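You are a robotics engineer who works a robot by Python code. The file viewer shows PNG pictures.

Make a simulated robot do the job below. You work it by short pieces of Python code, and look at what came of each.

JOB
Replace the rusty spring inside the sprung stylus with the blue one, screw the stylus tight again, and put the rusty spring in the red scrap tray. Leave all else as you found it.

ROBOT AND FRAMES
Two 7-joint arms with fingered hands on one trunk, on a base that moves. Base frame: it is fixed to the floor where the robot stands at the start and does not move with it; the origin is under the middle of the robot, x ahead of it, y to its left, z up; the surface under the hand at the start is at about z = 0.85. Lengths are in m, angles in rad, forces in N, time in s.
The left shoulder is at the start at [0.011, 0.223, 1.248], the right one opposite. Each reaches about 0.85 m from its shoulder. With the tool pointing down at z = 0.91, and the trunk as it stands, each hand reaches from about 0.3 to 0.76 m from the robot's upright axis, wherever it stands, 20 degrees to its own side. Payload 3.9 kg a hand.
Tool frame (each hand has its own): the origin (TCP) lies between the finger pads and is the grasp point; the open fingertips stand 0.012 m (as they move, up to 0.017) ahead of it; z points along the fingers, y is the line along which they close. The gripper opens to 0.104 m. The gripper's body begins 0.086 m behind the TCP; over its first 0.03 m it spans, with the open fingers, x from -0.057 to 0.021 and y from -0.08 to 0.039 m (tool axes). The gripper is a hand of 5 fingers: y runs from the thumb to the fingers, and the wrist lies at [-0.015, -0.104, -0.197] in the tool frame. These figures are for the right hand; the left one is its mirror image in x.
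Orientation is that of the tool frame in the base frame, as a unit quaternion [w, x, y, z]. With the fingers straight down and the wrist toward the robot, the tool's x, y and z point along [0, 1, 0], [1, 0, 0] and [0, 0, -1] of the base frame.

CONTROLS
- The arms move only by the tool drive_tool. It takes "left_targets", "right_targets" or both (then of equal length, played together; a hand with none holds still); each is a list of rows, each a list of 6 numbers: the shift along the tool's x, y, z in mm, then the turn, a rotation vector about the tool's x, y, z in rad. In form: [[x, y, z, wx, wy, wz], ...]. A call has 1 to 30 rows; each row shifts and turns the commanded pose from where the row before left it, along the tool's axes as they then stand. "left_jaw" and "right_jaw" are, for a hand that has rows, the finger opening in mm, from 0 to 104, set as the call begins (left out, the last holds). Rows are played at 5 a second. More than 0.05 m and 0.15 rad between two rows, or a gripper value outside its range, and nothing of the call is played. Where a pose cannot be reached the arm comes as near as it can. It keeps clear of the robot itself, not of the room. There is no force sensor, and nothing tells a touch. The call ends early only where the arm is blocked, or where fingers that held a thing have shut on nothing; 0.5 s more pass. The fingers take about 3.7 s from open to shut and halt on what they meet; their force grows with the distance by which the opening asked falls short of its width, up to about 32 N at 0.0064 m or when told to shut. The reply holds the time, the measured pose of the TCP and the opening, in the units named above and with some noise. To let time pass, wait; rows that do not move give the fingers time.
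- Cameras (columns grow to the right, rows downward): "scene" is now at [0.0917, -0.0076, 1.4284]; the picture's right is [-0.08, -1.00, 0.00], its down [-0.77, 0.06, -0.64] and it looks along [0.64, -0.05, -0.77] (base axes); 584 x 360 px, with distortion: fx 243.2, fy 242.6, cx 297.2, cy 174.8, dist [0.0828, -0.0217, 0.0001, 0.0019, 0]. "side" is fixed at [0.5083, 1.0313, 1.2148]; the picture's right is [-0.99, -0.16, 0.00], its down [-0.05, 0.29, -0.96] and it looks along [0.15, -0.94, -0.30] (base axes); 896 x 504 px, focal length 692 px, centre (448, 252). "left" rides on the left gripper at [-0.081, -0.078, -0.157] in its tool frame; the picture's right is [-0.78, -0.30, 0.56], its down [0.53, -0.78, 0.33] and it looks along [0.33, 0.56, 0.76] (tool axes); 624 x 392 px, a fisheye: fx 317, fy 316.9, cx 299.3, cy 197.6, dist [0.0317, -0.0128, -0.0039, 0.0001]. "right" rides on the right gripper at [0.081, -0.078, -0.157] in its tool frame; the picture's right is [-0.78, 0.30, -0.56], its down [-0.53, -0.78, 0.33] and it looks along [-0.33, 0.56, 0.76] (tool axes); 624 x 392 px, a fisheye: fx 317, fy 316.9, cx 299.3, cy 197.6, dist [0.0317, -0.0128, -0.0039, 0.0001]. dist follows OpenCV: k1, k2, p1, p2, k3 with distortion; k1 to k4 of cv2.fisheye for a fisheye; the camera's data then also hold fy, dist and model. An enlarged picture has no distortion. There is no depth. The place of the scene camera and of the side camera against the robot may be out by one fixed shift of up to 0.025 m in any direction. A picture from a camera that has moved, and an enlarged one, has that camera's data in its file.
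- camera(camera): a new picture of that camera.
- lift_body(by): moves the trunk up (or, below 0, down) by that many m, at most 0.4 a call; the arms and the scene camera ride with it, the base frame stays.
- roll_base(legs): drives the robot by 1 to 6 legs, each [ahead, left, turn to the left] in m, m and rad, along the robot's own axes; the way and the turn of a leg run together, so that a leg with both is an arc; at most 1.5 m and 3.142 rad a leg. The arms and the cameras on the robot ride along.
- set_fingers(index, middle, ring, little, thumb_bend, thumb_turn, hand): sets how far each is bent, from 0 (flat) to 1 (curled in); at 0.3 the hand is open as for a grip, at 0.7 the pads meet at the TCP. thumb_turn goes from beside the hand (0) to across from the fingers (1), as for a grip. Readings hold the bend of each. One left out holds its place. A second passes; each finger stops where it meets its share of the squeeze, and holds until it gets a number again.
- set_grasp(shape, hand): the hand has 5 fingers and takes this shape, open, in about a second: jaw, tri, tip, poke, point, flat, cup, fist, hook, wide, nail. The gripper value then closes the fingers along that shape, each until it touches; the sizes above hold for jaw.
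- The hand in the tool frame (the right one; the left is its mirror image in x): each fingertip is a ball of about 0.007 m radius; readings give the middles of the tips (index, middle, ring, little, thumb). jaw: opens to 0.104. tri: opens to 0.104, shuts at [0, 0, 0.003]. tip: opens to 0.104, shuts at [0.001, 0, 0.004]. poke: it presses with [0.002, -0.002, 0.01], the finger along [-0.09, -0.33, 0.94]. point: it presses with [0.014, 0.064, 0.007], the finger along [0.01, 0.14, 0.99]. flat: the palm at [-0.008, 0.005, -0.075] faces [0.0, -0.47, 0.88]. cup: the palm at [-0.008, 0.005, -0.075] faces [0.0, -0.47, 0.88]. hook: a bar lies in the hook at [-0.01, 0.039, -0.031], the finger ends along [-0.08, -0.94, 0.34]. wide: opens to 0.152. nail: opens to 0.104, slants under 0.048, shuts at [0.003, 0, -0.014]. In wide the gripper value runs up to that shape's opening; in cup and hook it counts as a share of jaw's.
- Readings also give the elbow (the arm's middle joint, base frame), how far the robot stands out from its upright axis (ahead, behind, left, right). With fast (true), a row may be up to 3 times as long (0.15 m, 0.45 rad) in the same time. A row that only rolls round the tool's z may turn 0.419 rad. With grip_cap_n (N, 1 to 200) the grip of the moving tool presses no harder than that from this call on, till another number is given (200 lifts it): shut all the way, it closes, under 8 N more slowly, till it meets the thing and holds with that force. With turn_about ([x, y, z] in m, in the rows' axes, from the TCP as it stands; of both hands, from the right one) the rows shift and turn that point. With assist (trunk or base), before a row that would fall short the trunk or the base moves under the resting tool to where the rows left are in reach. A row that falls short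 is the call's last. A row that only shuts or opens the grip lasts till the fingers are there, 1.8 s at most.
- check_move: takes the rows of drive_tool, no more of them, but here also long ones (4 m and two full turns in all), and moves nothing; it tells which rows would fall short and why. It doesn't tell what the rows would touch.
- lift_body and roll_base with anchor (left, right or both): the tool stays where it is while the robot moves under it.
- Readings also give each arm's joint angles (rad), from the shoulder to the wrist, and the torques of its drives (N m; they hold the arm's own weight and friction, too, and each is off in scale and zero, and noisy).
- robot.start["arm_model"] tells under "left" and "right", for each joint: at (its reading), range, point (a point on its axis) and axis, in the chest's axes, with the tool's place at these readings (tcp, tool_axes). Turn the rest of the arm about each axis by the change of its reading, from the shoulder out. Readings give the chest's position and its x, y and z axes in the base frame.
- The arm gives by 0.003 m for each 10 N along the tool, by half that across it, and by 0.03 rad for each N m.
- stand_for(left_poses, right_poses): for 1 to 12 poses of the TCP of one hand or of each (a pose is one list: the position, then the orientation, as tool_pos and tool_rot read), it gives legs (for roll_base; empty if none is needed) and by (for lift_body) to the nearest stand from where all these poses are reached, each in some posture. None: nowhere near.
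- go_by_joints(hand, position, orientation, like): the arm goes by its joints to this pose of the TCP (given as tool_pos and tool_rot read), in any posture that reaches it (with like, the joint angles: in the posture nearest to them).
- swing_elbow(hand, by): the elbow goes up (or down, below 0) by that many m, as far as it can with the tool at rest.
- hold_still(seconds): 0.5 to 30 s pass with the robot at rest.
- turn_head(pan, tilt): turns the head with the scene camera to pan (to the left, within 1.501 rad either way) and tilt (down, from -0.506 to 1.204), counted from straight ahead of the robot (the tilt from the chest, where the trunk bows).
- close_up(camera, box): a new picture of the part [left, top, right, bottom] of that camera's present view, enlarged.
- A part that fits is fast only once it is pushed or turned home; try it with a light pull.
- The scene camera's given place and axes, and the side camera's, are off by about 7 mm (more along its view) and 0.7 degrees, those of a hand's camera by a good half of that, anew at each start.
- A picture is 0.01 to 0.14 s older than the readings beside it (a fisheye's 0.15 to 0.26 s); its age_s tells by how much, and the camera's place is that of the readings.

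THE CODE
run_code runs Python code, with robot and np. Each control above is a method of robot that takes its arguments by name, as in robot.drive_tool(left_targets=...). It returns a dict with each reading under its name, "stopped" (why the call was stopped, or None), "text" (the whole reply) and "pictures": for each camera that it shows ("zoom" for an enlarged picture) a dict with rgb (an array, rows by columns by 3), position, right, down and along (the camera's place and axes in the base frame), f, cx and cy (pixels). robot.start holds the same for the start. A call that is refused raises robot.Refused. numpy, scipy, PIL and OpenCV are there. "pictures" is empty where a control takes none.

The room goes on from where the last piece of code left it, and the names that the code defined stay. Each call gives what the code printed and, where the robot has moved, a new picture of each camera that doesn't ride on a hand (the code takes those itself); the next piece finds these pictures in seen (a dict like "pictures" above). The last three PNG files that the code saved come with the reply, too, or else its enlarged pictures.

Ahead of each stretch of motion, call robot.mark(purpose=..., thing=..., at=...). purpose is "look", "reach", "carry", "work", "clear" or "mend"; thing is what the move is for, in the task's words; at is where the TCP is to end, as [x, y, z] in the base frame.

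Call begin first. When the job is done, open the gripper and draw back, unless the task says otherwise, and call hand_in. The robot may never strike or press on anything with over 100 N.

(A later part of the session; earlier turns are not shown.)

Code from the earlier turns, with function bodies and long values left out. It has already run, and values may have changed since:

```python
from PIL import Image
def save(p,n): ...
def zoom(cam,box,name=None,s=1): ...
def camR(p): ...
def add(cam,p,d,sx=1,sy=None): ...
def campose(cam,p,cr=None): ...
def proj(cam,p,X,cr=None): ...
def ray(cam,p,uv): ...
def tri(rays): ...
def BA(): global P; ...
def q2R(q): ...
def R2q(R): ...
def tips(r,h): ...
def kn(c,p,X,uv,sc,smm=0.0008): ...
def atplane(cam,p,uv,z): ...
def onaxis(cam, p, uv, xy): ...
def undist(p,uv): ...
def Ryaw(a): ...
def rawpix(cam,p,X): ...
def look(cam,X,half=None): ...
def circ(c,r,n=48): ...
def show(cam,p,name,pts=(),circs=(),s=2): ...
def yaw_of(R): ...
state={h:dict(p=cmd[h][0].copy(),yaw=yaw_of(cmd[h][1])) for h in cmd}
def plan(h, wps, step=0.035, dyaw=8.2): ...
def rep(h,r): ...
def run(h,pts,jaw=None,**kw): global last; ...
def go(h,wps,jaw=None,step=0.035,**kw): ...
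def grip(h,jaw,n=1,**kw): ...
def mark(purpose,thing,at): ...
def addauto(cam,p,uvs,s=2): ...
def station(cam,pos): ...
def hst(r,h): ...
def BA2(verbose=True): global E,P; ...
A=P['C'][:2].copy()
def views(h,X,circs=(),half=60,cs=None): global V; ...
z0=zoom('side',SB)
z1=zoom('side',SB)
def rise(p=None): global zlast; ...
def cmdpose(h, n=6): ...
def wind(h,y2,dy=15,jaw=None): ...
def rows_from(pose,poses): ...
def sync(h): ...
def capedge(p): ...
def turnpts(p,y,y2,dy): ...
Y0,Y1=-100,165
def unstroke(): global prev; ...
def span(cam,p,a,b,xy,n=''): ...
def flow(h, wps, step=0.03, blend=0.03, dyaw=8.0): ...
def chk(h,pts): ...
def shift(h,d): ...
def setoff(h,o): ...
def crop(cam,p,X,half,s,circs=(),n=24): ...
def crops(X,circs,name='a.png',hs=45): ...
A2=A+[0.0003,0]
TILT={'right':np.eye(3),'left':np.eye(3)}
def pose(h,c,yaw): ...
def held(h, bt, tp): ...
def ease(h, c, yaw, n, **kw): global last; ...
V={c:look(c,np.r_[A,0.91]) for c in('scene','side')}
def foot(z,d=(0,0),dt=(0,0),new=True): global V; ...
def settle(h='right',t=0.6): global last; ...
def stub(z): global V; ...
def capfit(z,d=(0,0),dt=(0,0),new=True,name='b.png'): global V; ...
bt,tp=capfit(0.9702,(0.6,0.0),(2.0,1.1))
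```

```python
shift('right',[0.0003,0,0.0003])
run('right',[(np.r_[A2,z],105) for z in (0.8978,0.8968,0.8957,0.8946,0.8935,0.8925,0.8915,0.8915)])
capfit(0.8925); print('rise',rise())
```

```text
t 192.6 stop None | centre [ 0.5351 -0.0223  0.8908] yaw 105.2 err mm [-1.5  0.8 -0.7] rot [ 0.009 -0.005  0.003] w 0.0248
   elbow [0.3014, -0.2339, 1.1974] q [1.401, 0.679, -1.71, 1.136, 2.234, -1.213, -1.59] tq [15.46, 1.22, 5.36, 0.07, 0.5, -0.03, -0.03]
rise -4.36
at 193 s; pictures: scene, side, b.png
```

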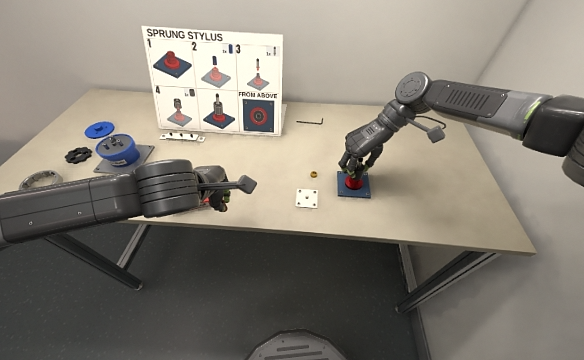

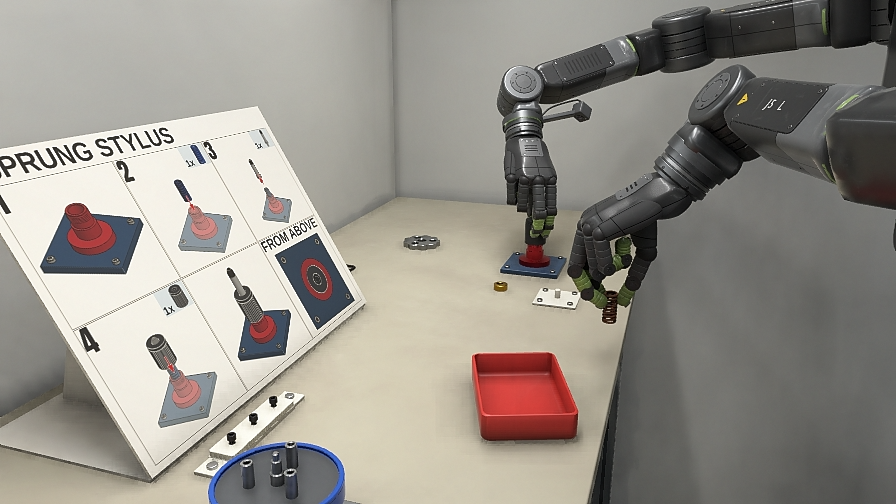

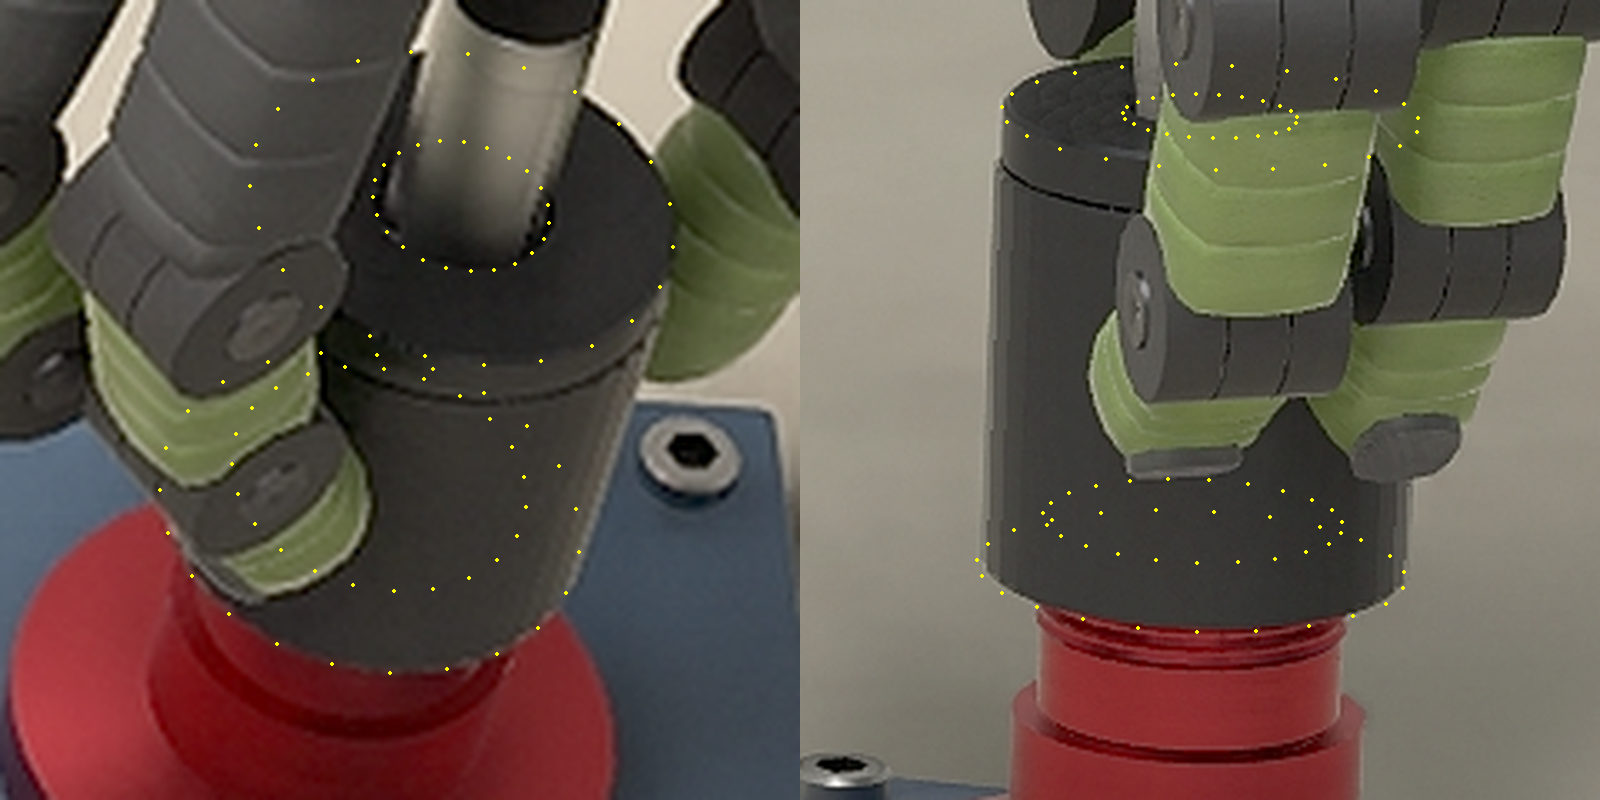

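```python
def capedge(p):
    g=p['rgb'].astype(float).mean(2); out=[]
    for c in list(range(330,337))+list(range(442,449)):
        col=g[:,c]; dv=np.convolve(np.diff(col),[1,2,1],'same'); j=305+np.argmax(dv[305:352])
        w=np.clip(np.diff(col)[j-2:j+3],0,None); out.append((w*(np.arange(j-2,j+3)+0.5)).sum()/w.sum())
    return np.mean(out)
e0=capedge(z0); print(e0,rise(z1),rise())
mark('work','cap of the sprung stylus',np.r_[A2,0.917])
r=go('right',[(np.r_[A2,0.8902],-100)]); print(r['right_fingertips'])
print('rise',rise())
capfit(0.892);
```

```text
344.4538069967272 0.44 5.9
t 198.1 stop None | centre [ 0.536  -0.0254  0.8893] yaw -99.9 err mm [-0.6 -2.  -0.9] rot [-0.004 -0.008  0.002] w 0.0261
   elbow [0.3469, -0.1443, 1.1805] q [1.367, 0.361, -1.663, 1.267, 1.133, -1.934, 2.651] tq [15.26, -0.19, 4.94, 1.14, -0.05, 0.2, 0.06]
[[0.0091, 0.0169, 0.0039], [-0.0083, 0.0204, 0.0032], [-0.0241, -0.0053, -0.0656], [-0.0363, -0.0049, -0.071], [-0.0005, -0.022, 0.0028]]
rise 5.07
at 198 s; pictures: scene, side, b.png
```

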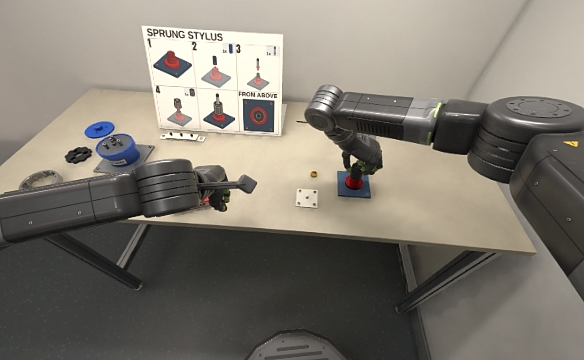

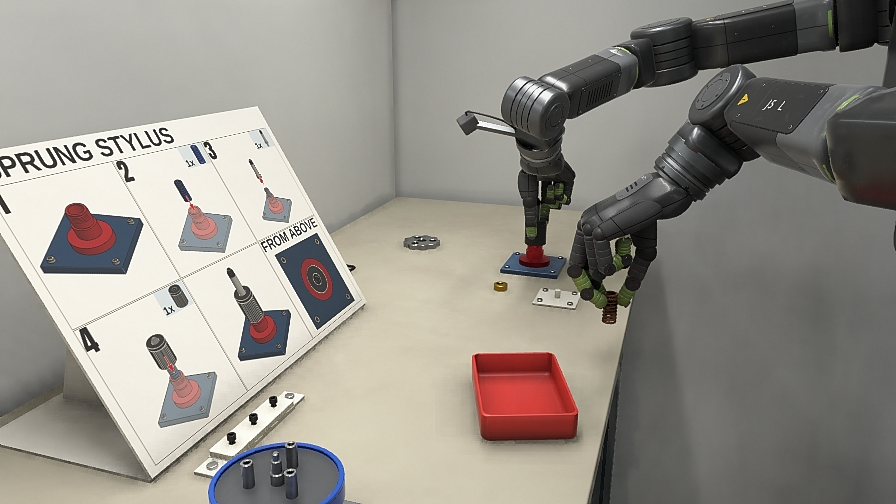

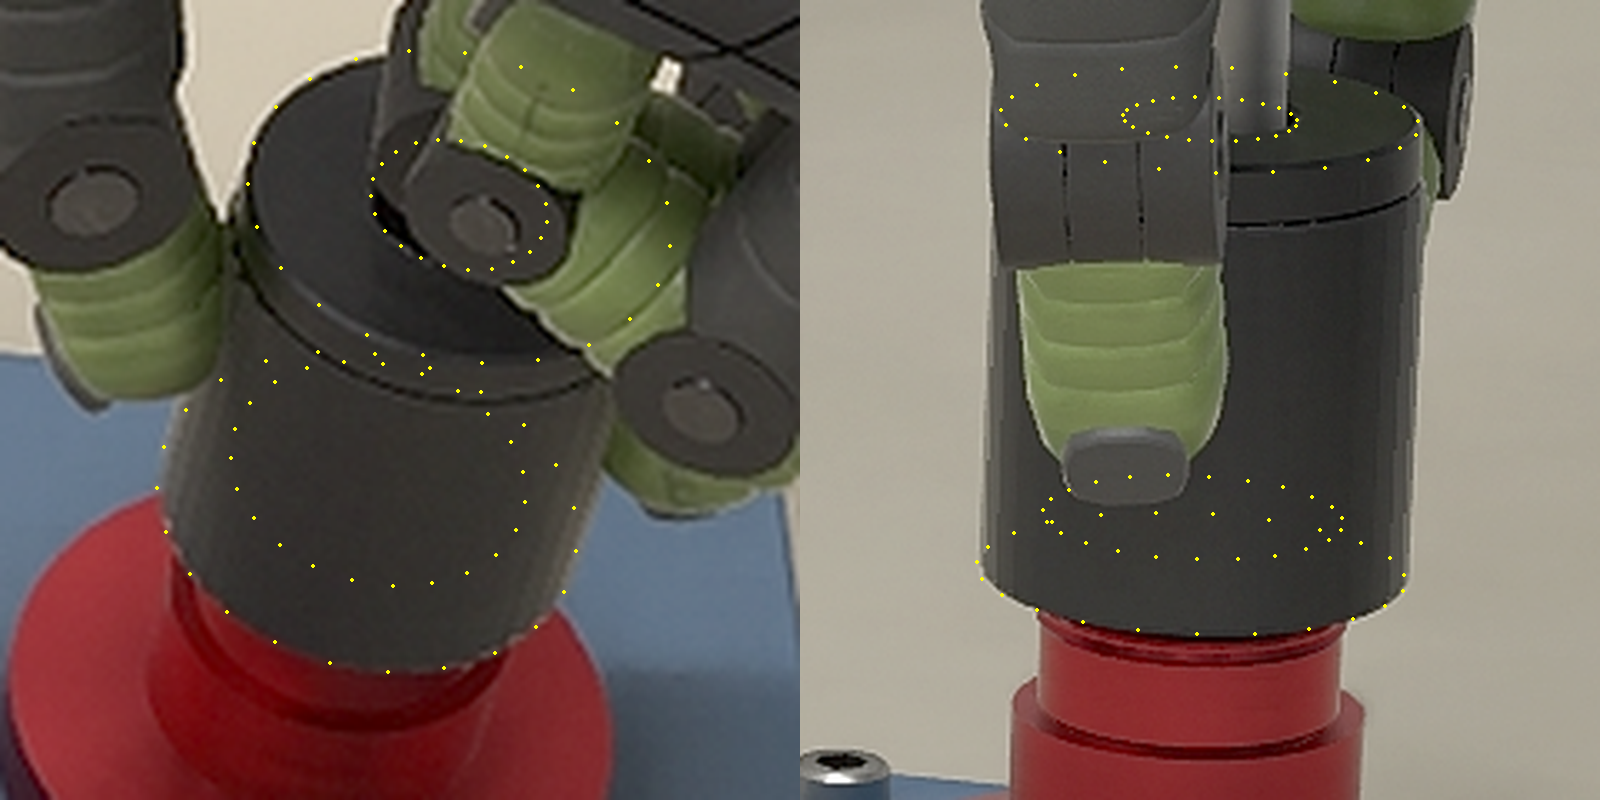

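```python
prev=5.07
def instroke(force=14,yend=Y0,dy=12):
    global prev
    zg=0.9115+prev/1000; pg=np.r_[A2,zg]
    mark('work','cap of the sprung stylus',np.r_[A2,zg-0.001])
    grip('right',48)
    TILT['right']=np.eye(3); setoff('right',[0,0,0])
    p=state['right']['p']; y=state['right']['yaw']
    run('right',[((p+pg)/2,y+3),(pg,y+10)]+turnpts(pg,y+10,Y1-5,15)+[(pg,Y1)])
    grip('right',0,grip_cap_n=force)
    dz=np.array([0,0,-0.0015*(Y1-yend)/360])
    r=run('right',[(pg+dz*0.3,Y1-4),(pg+dz*0.6,Y1-12)]+turnpts(pg+dz*0.6,Y1-12,yend+12,dy)+[(pg+dz*0.8,yend+4),(pg+dz,yend)]); print(r['right_fingertips'])
    d=rise()-prev; prev+=d; print('rise',prev,d); return d
for i in range(4):
    d=instroke()
    if abs(d+1.1)>0.3: break
capfit(0.8868+prev/1000);
```

```text
t 200.3 stop None | centre [ 0.5354 -0.0224  0.886 ] yaw -99.9 err mm [-1.   0.8 -4.2] rot [0.003 0.002 0.002] w 0.0479
   elbow [0.3445, -0.1431, 1.1814] q [1.361, 0.361, -1.66, 1.265, 1.138, -1.932, 2.648] tq [17.4, 1.05, 4.94, 1.1, -0.29, -0.72, 0.05]
   tips [[0.0094, 0.0306, 0.0042], [-0.009, 0.0309, 0.0038], [-0.0249, -0.0069, -0.0552], [-0.0366, -0.0074, -0.0625], [0.0004, -0.0319, 0.0027]] [0.51, 0.52, 0.95, 0.96, 0.5, 1.0]
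t 205.2 stop None | centre [ 0.5356 -0.0241  0.9132] yaw 165.0 err mm [-0.8 -0.8 -3.4] rot [ 0.004 -0.002  0.001] w 0.0479
   elbow [0.3576, -0.1139, 1.194] q [1.405, 0.281, -1.754, 0.627, 2.03, -1.836, -2.534] tq [19.24, 1.21, 3.44, -0.13, 0.39, -0.61, 0.1]
t 207.0 stop None | centre [ 0.5352 -0.0245  0.913 ] yaw 165.0 err mm [-1.2 -1.2 -3.6] rot [ 0.003 -0.     0.001] w 0.0267
   elbow [0.3576, -0.1139, 1.194] q [1.405, 0.281, -1.756, 0.625, 2.03, -1.836, -2.534] tq [19.55, 0.57, 3.94, -0.23, 0.51, -0.3, 0.02]
   tips [[0.0089, 0.0177, 0.0045], [-0.0086, 0.0181, 0.0031], [-0.0249, -0.0065, -0.0596], [-0.0358, -0.0082, -0.066], [0.0005, -0.0239, 0.0023]] [0.61, 0.62, 0.98, 1.0, 0.58, 1.0]
t 212.8 stop None | centre [ 0.5343 -0.0239  0.9129] yaw -100.0 err mm [-2.1 -0.6 -2.6] rot [ 0.005 -0.007  0.   ] w 0.0248
   elbow [0.3467, -0.1454, 1.1802] q [1.36, 0.374, -1.662, 1.29, 1.133, -1.929, 2.669] tq [16.9, -1.04, 5.33, 1.28, 0.21, -0.42, -0.11]
[[0.0099, 0.018, 0.0051], [-0.0085, 0.0183, 0.0043], [-0.0245, -0.0043, -0.066], [-0.0367, -0.0058, -0.0703], [0.0005, -0.0239, 0.0023]]
rise 3.99 -1.08
t 214.5 stop None | centre [ 0.5338 -0.0225  0.9123] yaw -99.9 err mm [-2.6  0.8 -3.2] rot [ 0.006 -0.005  0.002] w 0.0489
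   elbow [0.345, -0.1478, 1.1788] q [1.36, 0.372, -1.66, 1.288, 1.133, -1.925, 2.665] tq [17.41, 1.03, 5.03, 0.85, -0.27, -0.7, 0.06]
   tips [[0.0082, 0.0313, 0.004], [-0.0096, 0.0317, 0.0039], [-0.0248, -0.0076, -0.0556], [-0.0361, -0.0084, -0.0617], [-0.0006, -0.0329, 0.0032]] [0.51, 0.51, 0.95, 0.96, 0.5, 1.0]
t 219.3 stop None | centre [ 0.534  -0.0228  0.912 ] yaw 165.0 err mm [-2.4  0.5 -3.5] rot [0.003 0.002 0.001] w 0.0489
   elbow [0.3559, -0.1156, 1.1866] q [1.4, 0.272, -1.754, 0.604, 2.028, -1.843, -2.546] tq [19.13, 0.36, 3.12, -0.31, 0.33, -0.81, 0.05]
t 221.3 stop None | centre [ 0.5359 -0.0238  0.9114] yaw 164.9 err mm [-0.5 -0.5 -4.1] rot [ 0.     0.003 -0.002] w 0.0278
   elbow [0.3559, -0.1156, 1.1866] q [1.4, 0.271, -1.756, 0.604, 2.026, -1.841, -2.543] tq [19.11, 1.4, 3.62, -0.17, 0.42, -0.6, 0.07]
   tips [[0.0092, 0.0191, 0.0045], [-0.0084, 0.0188, 0.0042], [-0.0257, -0.0068, -0.0613], [-0.0361, -0.0081, -0.067], [0.0, -0.0235, 0.003]] [0.61, 0.61, 0.99, 1.0, 0.58, 1.0]
t 227.0 stop None | centre [ 0.5362 -0.022   0.9092] yaw -99.9 err mm [-0.2  1.3 -5.2] rot [-0.    -0.002  0.002] w 0.0259
   elbow [0.346, -0.1466, 1.1779] q [1.361, 0.365, -1.667, 1.276, 1.134, -1.927, 2.662] tq [16.72, -0.81, 5.75, 0.99, 0.08, -0.62, 0.09]
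[[0.0088, 0.0204, 0.0035], [-0.0084, 0.0188, 0.0042], [-0.0248, -0.0044, -0.0667], [-0.0371, -0.0057, -0.0711], [0.0001, -0.022, 0.0032]]
rise 2.91 -1.08
t 228.5 stop None | centre [ 0.536  -0.0222  0.9094] yaw -99.9 err mm [-0.4  1.1 -5. ] rot [ 0.002 -0.     0.002] w 0.0473
   elbow [0.346, -0.1466, 1.1779] q [1.361, 0.367, -1.667, 1.278, 1.134, -1.925, 2.658] tq [17.65, 0.85, 5.22, 0.87, -0.21, -0.77, 0.06]
   tips [[0.0084, 0.0312, 0.0036], [-0.0086, 0.0311, 0.0041], [-0.0244, -0.0084, -0.0561], [-0.0361, -0.0081, -0.0621], [0.0, -0.0321, 0.0034]] [0.51, 0.51, 0.96, 0.97, 0.52, 1.0]
t 233.3 stop None | centre [ 0.5353 -0.0226  0.9108] yaw 165.1 err mm [-1.1  0.7 -3.6] rot [0.006 0.002 0.002] w 0.0473
   elbow [0.3566, -0.1132, 1.1891] q [1.401, 0.271, -1.756, 0.606, 2.03, -1.841, -2.548] tq [19.19, 0.8, 3.1, -0.84, 0.34, -0.82, 0.0]
t 235.1 stop None | centre [ 0.536  -0.0228  0.911 ] yaw 165.0 err mm [-0.4  0.5 -3.4] rot [0.002 0.001 0.001] w 0.0238
   elbow [0.3566, -0.1132, 1.1891] q [1.401, 0.271, -1.758, 0.606, 2.028, -1.841, -2.545] tq [20.04, 0.48, 3.41, -0.88, 0.33, -0.43, -0.03]
   tips [[0.0086, 0.019, 0.0039], [-0.0096, 0.0196, 0.0041], [-0.0248, -0.0076, -0.0606], [-0.0363, -0.0077, -0.0667], [0.0005, -0.0225, 0.0028]] [0.61, 0.61, 0.99, 1.0, 0.59, 1.0]
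t 240.8 stop None | centre [ 0.5354 -0.0239  0.909 ] yaw -100.0 err mm [-1.  -0.6 -4.3] rot [-0.    -0.004  0.   ] w 0.0233
   elbow [0.3471, -0.1434, 1.1842] q [1.367, 0.365, -1.682, 1.276, 1.145, -1.918, 2.669] tq [17.49, -0.81, 5.29, 1.09, 0.19, -0.33, -0.05]
[[0.0089, 0.0178, 0.003], [-0.0091, 0.0188, 0.0047], [-0.025, -0.0041, -0.0664], [-0.0364, -0.0061, -0.0701], [0.0004, -0.0233, 0.0027]]
rise 1.8 -1.11
t 242.6 stop None | centre [ 0.5357 -0.0224  0.9101] yaw -99.8 err mm [-0.7  0.9 -3.2] rot [-0.    -0.002  0.004] w 0.049
   elbow [0.3471, -0.1434, 1.1842] q [1.367, 0.365, -1.681, 1.276, 1.143, -1.918, 2.667] tq [17.55, 1.12, 4.94, 0.78, -0.23, -0.77, 0.06]
   tips [[0.009, 0.0314, 0.0041], [-0.0092, 0.031, 0.0042], [-0.0254, -0.007, -0.0555], [-0.0373, -0.0083, -0.0626], [-0.0006, -0.0331, 0.0029]] [0.51, 0.51, 0.95, 0.97, 0.51, 1.0]
t 247.5 stop None | centre [ 0.5362 -0.0226  0.9105] yaw 165.4 err mm [-0.2  0.7 -2.8] rot [ 0.003 -0.     0.006] w 0.049
   elbow [0.3586, -0.1139, 1.1893] q [1.4, 0.271, -1.752, 0.604, 2.021, -1.841, -2.55] tq [19.29, 0.48, 3.01, 0.17, 0.4, -0.65, 0.09]
t 249.4 stop None | centre [ 0.5361 -0.0226  0.91  ] yaw 165.1 err mm [-0.3  0.7 -3.3] rot [0.002 0.001 0.002] w 0.0274
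   elbow [0.3586, -0.1139, 1.1893] q [1.4, 0.271, -1.752, 0.606, 2.021, -1.84, -2.546] tq [19.16, 1.49, 3.23, -0.45, 0.32, -0.81, 0.04]
   tips [[0.0093, 0.0205, 0.004], [-0.0089, 0.0206, 0.0038], [-0.0249, -0.0074, -0.0612], [-0.0353, -0.0082, -0.0674], [0.0011, -0.0221, 0.0034]] [0.6, 0.6, 0.99, 1.0, 0.59, 1.0]
t 255.6 stop None | centre [ 0.5357 -0.0236  0.9106] yaw -100.0 err mm [-0.7 -0.3 -1.6] rot [ 0.008 -0.003  0.   ] w 0.0252
   elbow [0.3444, -0.1469, 1.173] q [1.34, 0.372, -1.637, 1.279, 1.11, -1.934, 2.655] tq [18.22, 1.99, 4.94, 1.25, -0.33, -1.18, 0.08]
[[0.0091, 0.019, 0.0038], [-0.009, 0.0189, 0.0036], [-0.0247, -0.0053, -0.0655], [-0.0367, -0.0048, -0.0692], [0.0011, -0.0221, 0.0034]]
rise 0.73 -1.07
at 256 s; pictures: scene, side, b.png
```

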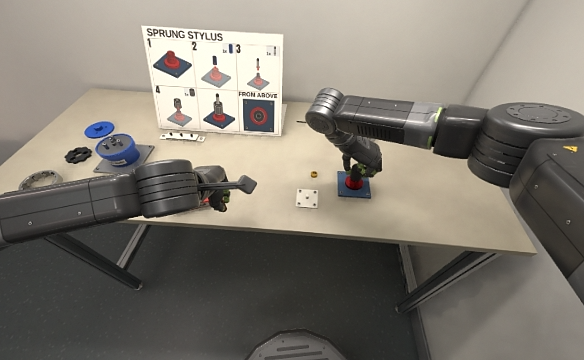

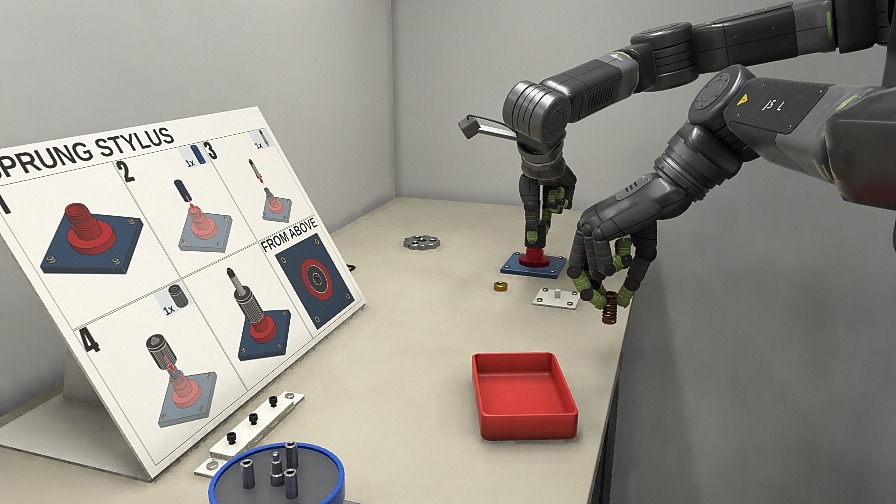

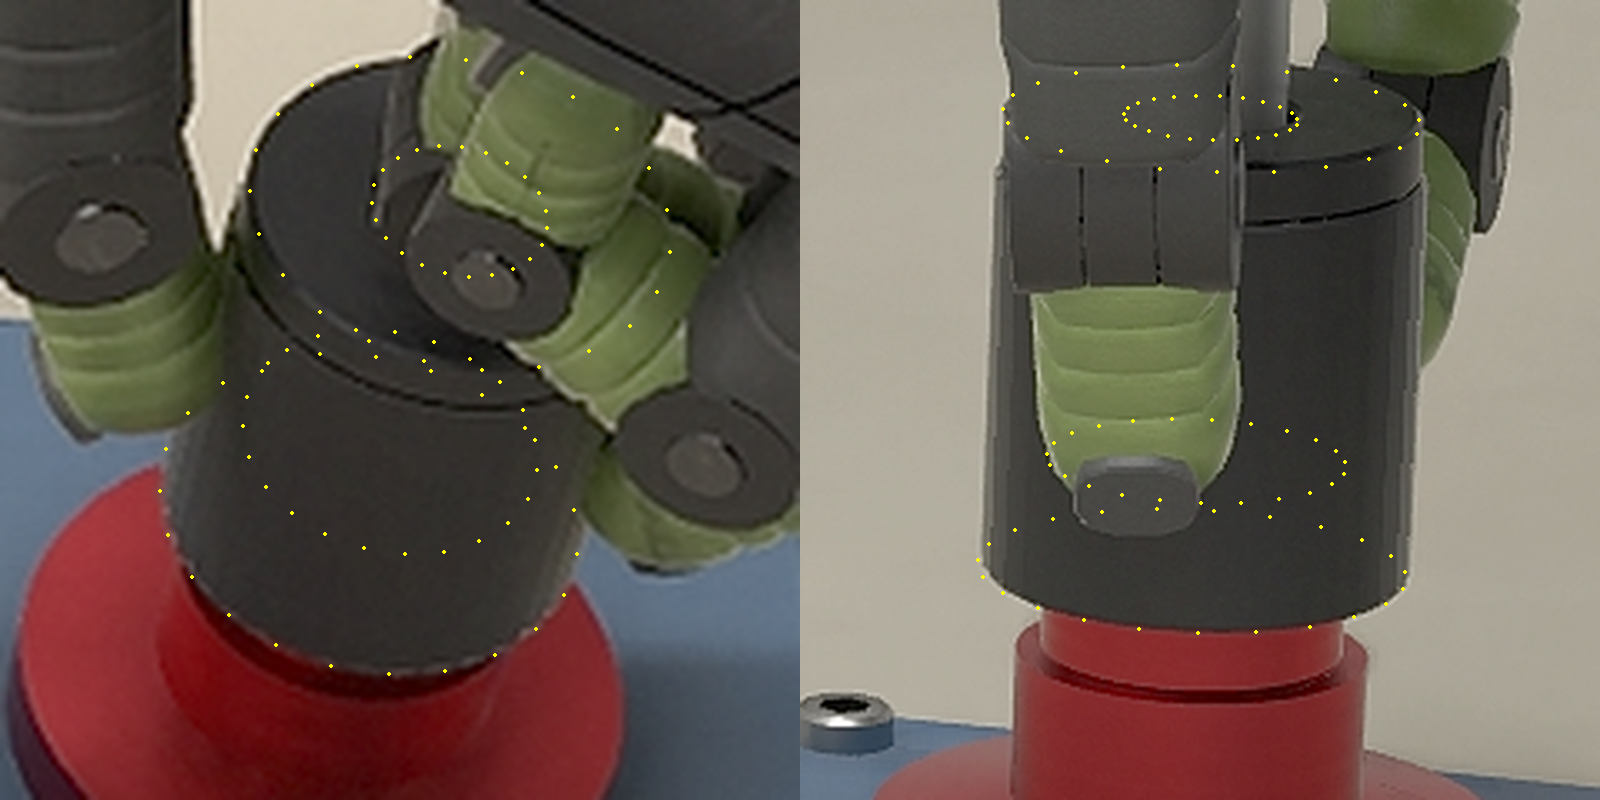

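```python
d=instroke(yend=5)
hc0=look('right',np.r_[A,0.905],60); show('right',hc0,'a.png')
p=state['right']['p']
r=run('right',[(p,y) for y in (2,-4,-10,-16,-22,-28)],jaw=0,grip_cap_n=28); print(r['right_fingertips'],'rise',rise())
hc1=look('right',np.r_[A,0.905],60); show('right',hc1,'b.png');
```

```text
t 258.1 stop None | centre [ 0.5355 -0.0237  0.9106] yaw -100.0 err mm [-0.9 -0.4 -1.6] rot [ 0.008 -0.005  0.   ] w 0.0481
   elbow [0.3444, -0.1469, 1.173] q [1.34, 0.37, -1.637, 1.278, 1.11, -1.934, 2.655] tq [16.93, -0.02, 4.94, 0.71, -0.3, -0.72, 0.07]
   tips [[0.0087, 0.0301, 0.0044], [-0.0087, 0.032, 0.0035], [-0.0245, -0.0066, -0.0548], [-0.0363, -0.0094, -0.0626], [0.0003, -0.0316, 0.0026]] [0.52, 0.51, 0.95, 0.96, 0.5, 1.0]
t 262.9 stop None | centre [ 0.5356 -0.0224  0.9098] yaw 165.3 err mm [-0.8  0.9 -2.4] rot [0.012 0.001 0.005] w 0.0481
   elbow [0.3585, -0.1161, 1.1872] q [1.398, 0.269, -1.758, 0.595, 2.032, -1.838, -2.557] tq [18.97, 0.4, 3.09, -0.54, 0.38, -0.8, -0.02]
t 264.8 stop None | centre [ 0.5351 -0.0229  0.9095] yaw 165.0 err mm [-1.3  0.4 -2.7] rot [0.008 0.003 0.001] w 0.027
   elbow [0.3562, -0.1108, 1.1894] q [1.396, 0.269, -1.759, 0.595, 2.03, -1.838, -2.555] tq [19.8, 0.49, 3.66, -0.82, 0.4, -0.44, 0.01]
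   tips [[0.0089, 0.0188, 0.0036], [-0.0092, 0.0187, 0.0038], [-0.0251, -0.0068, -0.0609], [-0.0361, -0.0063, -0.0673], [0.0001, -0.0221, 0.0023]] [0.61, 0.61, 0.99, 1.0, 0.58, 1.0]
t 268.6 stop None | centre [ 0.5357 -0.0219  0.9099] yaw 5.4 err mm [-0.7  1.4 -1.7] rot [ 0.013 -0.009  0.007] w 0.0264
   elbow [0.2629, -0.2836, 1.2097] q [1.431, 0.866, -1.843, 1.843, 0.705, -0.909, 1.267] tq [12.55, 1.29, 5.84, 2.29, -0.07, -0.05, 0.09]
[[0.0089, 0.0188, 0.0036], [-0.0092, 0.0187, 0.0038], [-0.0251, -0.0043, -0.0661], [-0.0372, -0.0056, -0.0714], [0.0001, -0.0221, 0.0023]]
rise 0.07999999999999996 -0.65
t 270.3 stop None | centre [ 0.5363 -0.0225  0.9087] yaw -27.2 err mm [-0.1  0.8 -2.9] rot [ 0.003 -0.005  0.013] w 0.0203
   elbow [0.2981, -0.2458, 1.1911] q [1.379, 0.712, -1.766, 1.812, 0.677, -1.379, 1.782] tq [13.5, 1.44, 5.09, 1.45, 0.11, -0.77, 0.13]
[[0.0112, 0.0151, 0.0039], [-0.0075, 0.0186, 0.0044], [-0.0254, -0.0036, -0.0664], [-0.0371, -0.0046, -0.0706], [-0.0043, -0.0212, 0.0024]] rise -0.0
at 270 s; pictures: scene, side, a.png, b.png
```

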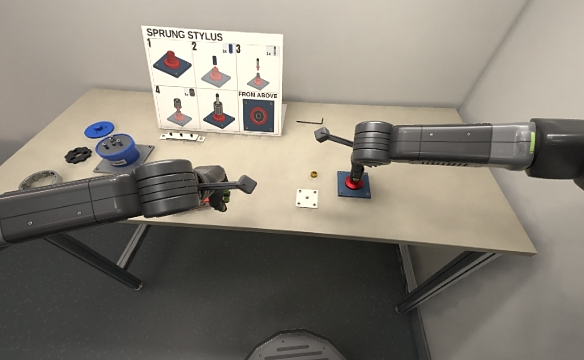

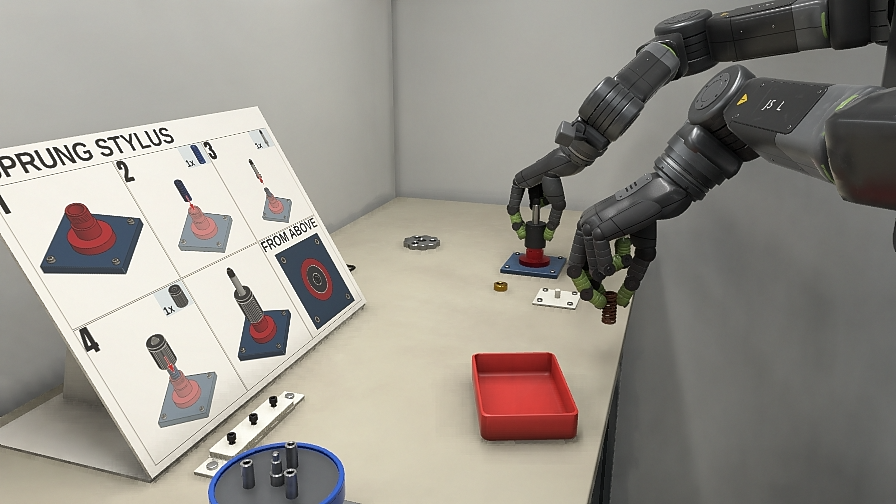

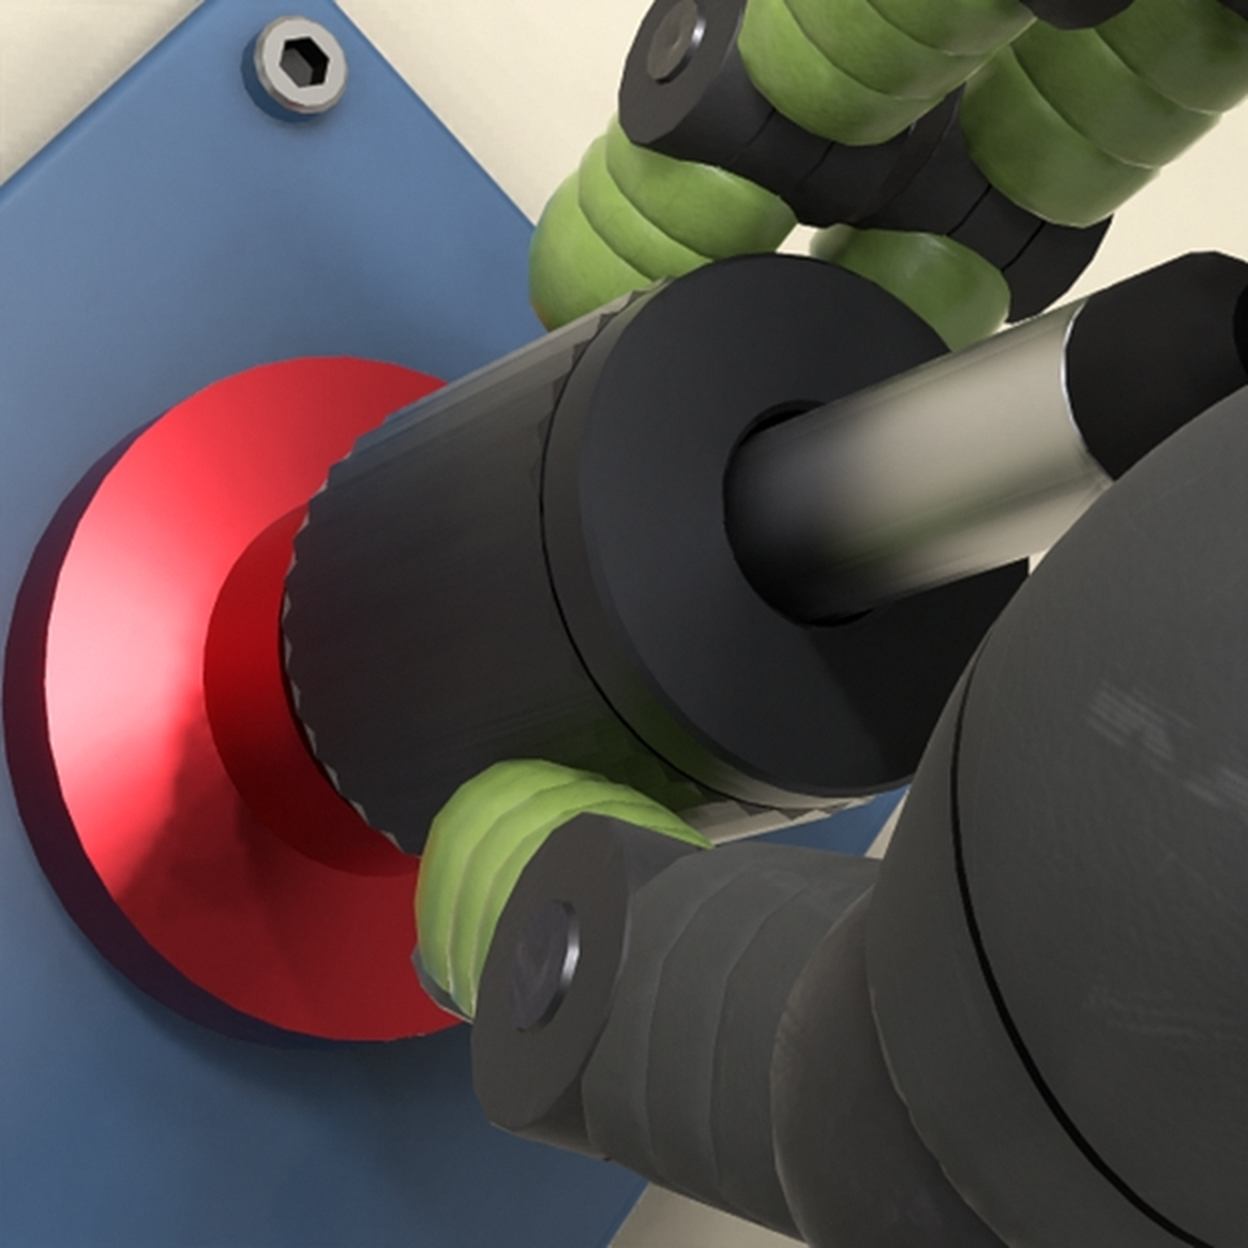

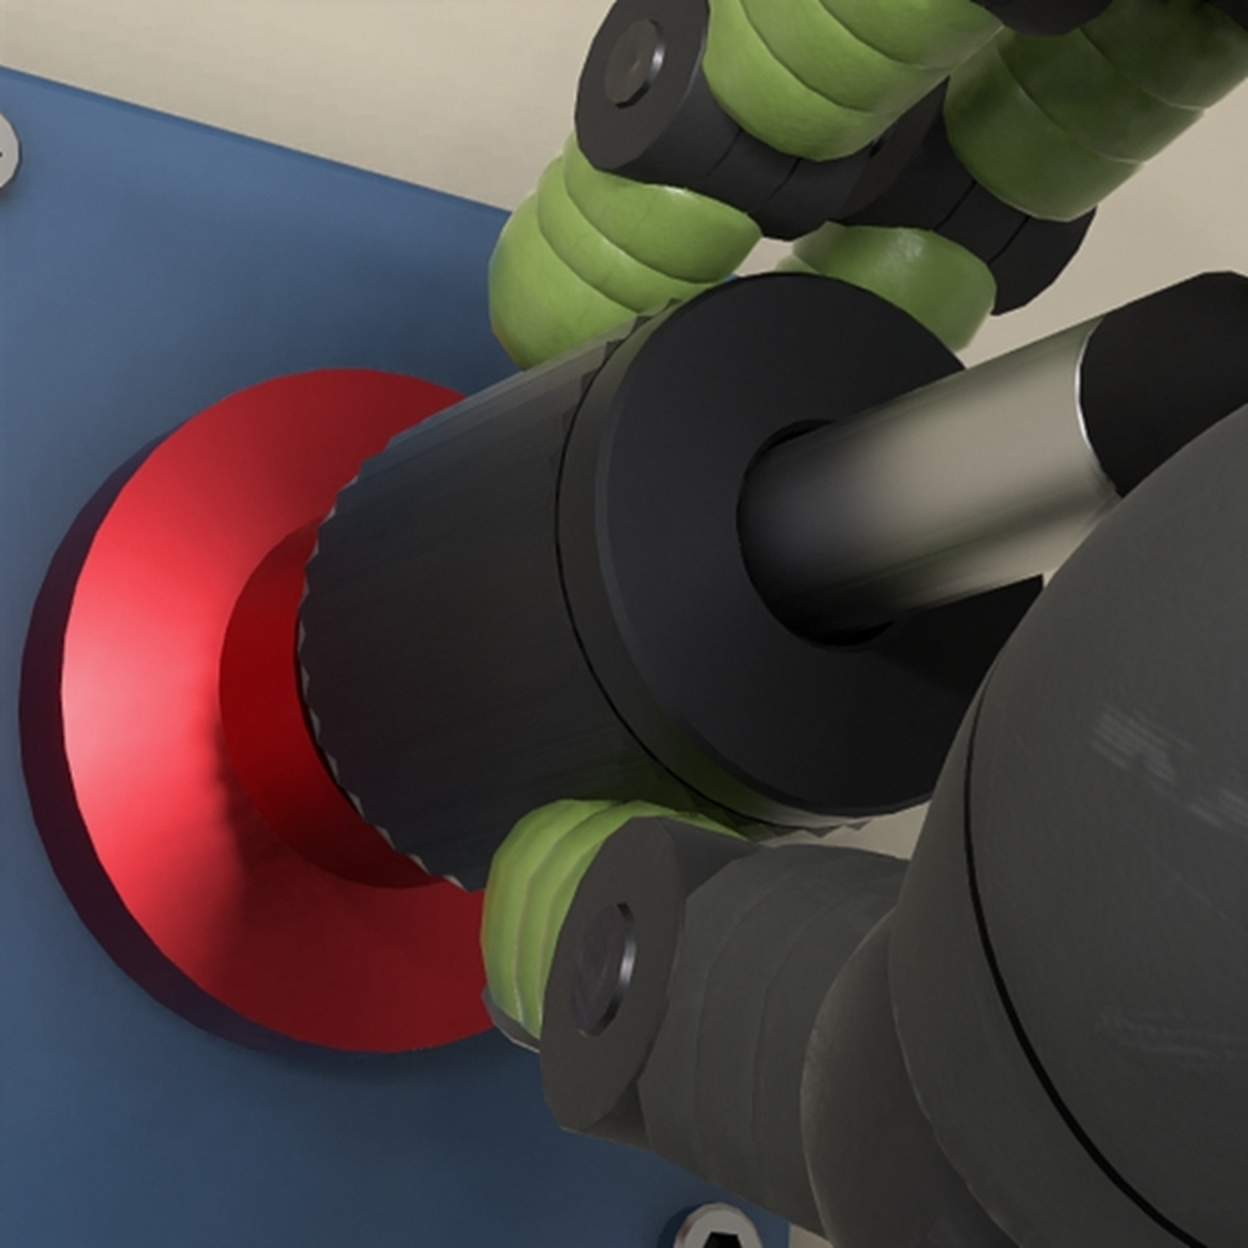

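```python
za=zlast
r=run('right',[(p,y) for y in (-32,-37,-42,-46)]); print(r['right_fingertips'],'rise',rise())
hc2=look('right',np.r_[A,0.905],60); show('right',hc2,'b.png')
Image.fromarray(np.hstack([(255*(q['rgb'][150:420,280:500]/255)**0.6).astype(np.uint8) for q in (z0,za,zlast)])).resize((1980,810),Image.LANCZOS).save('c.png')
```

```text
t 271.7 stop None | centre [ 0.5363 -0.0242  0.9097] yaw -44.7 err mm [-0.1 -0.9 -1.9] rot [ 0.005 -0.007  0.022] w 0.0204
   elbow [0.3109, -0.2204, 1.1826] q [1.363, 0.623, -1.731, 1.735, 0.745, -1.576, 2.014] tq [14.91, 1.13, 6.05, 1.36, 0.2, -0.85, 0.42]
[[0.0105, 0.0176, 0.0042], [-0.0059, 0.02, 0.0033], [-0.0254, -0.0036, -0.0664], [-0.0371, -0.0046, -0.0706], [-0.0064, -0.0216, 0.0017]] rise -0.02
at 272 s; pictures: scene, side, b.png, c.png
```

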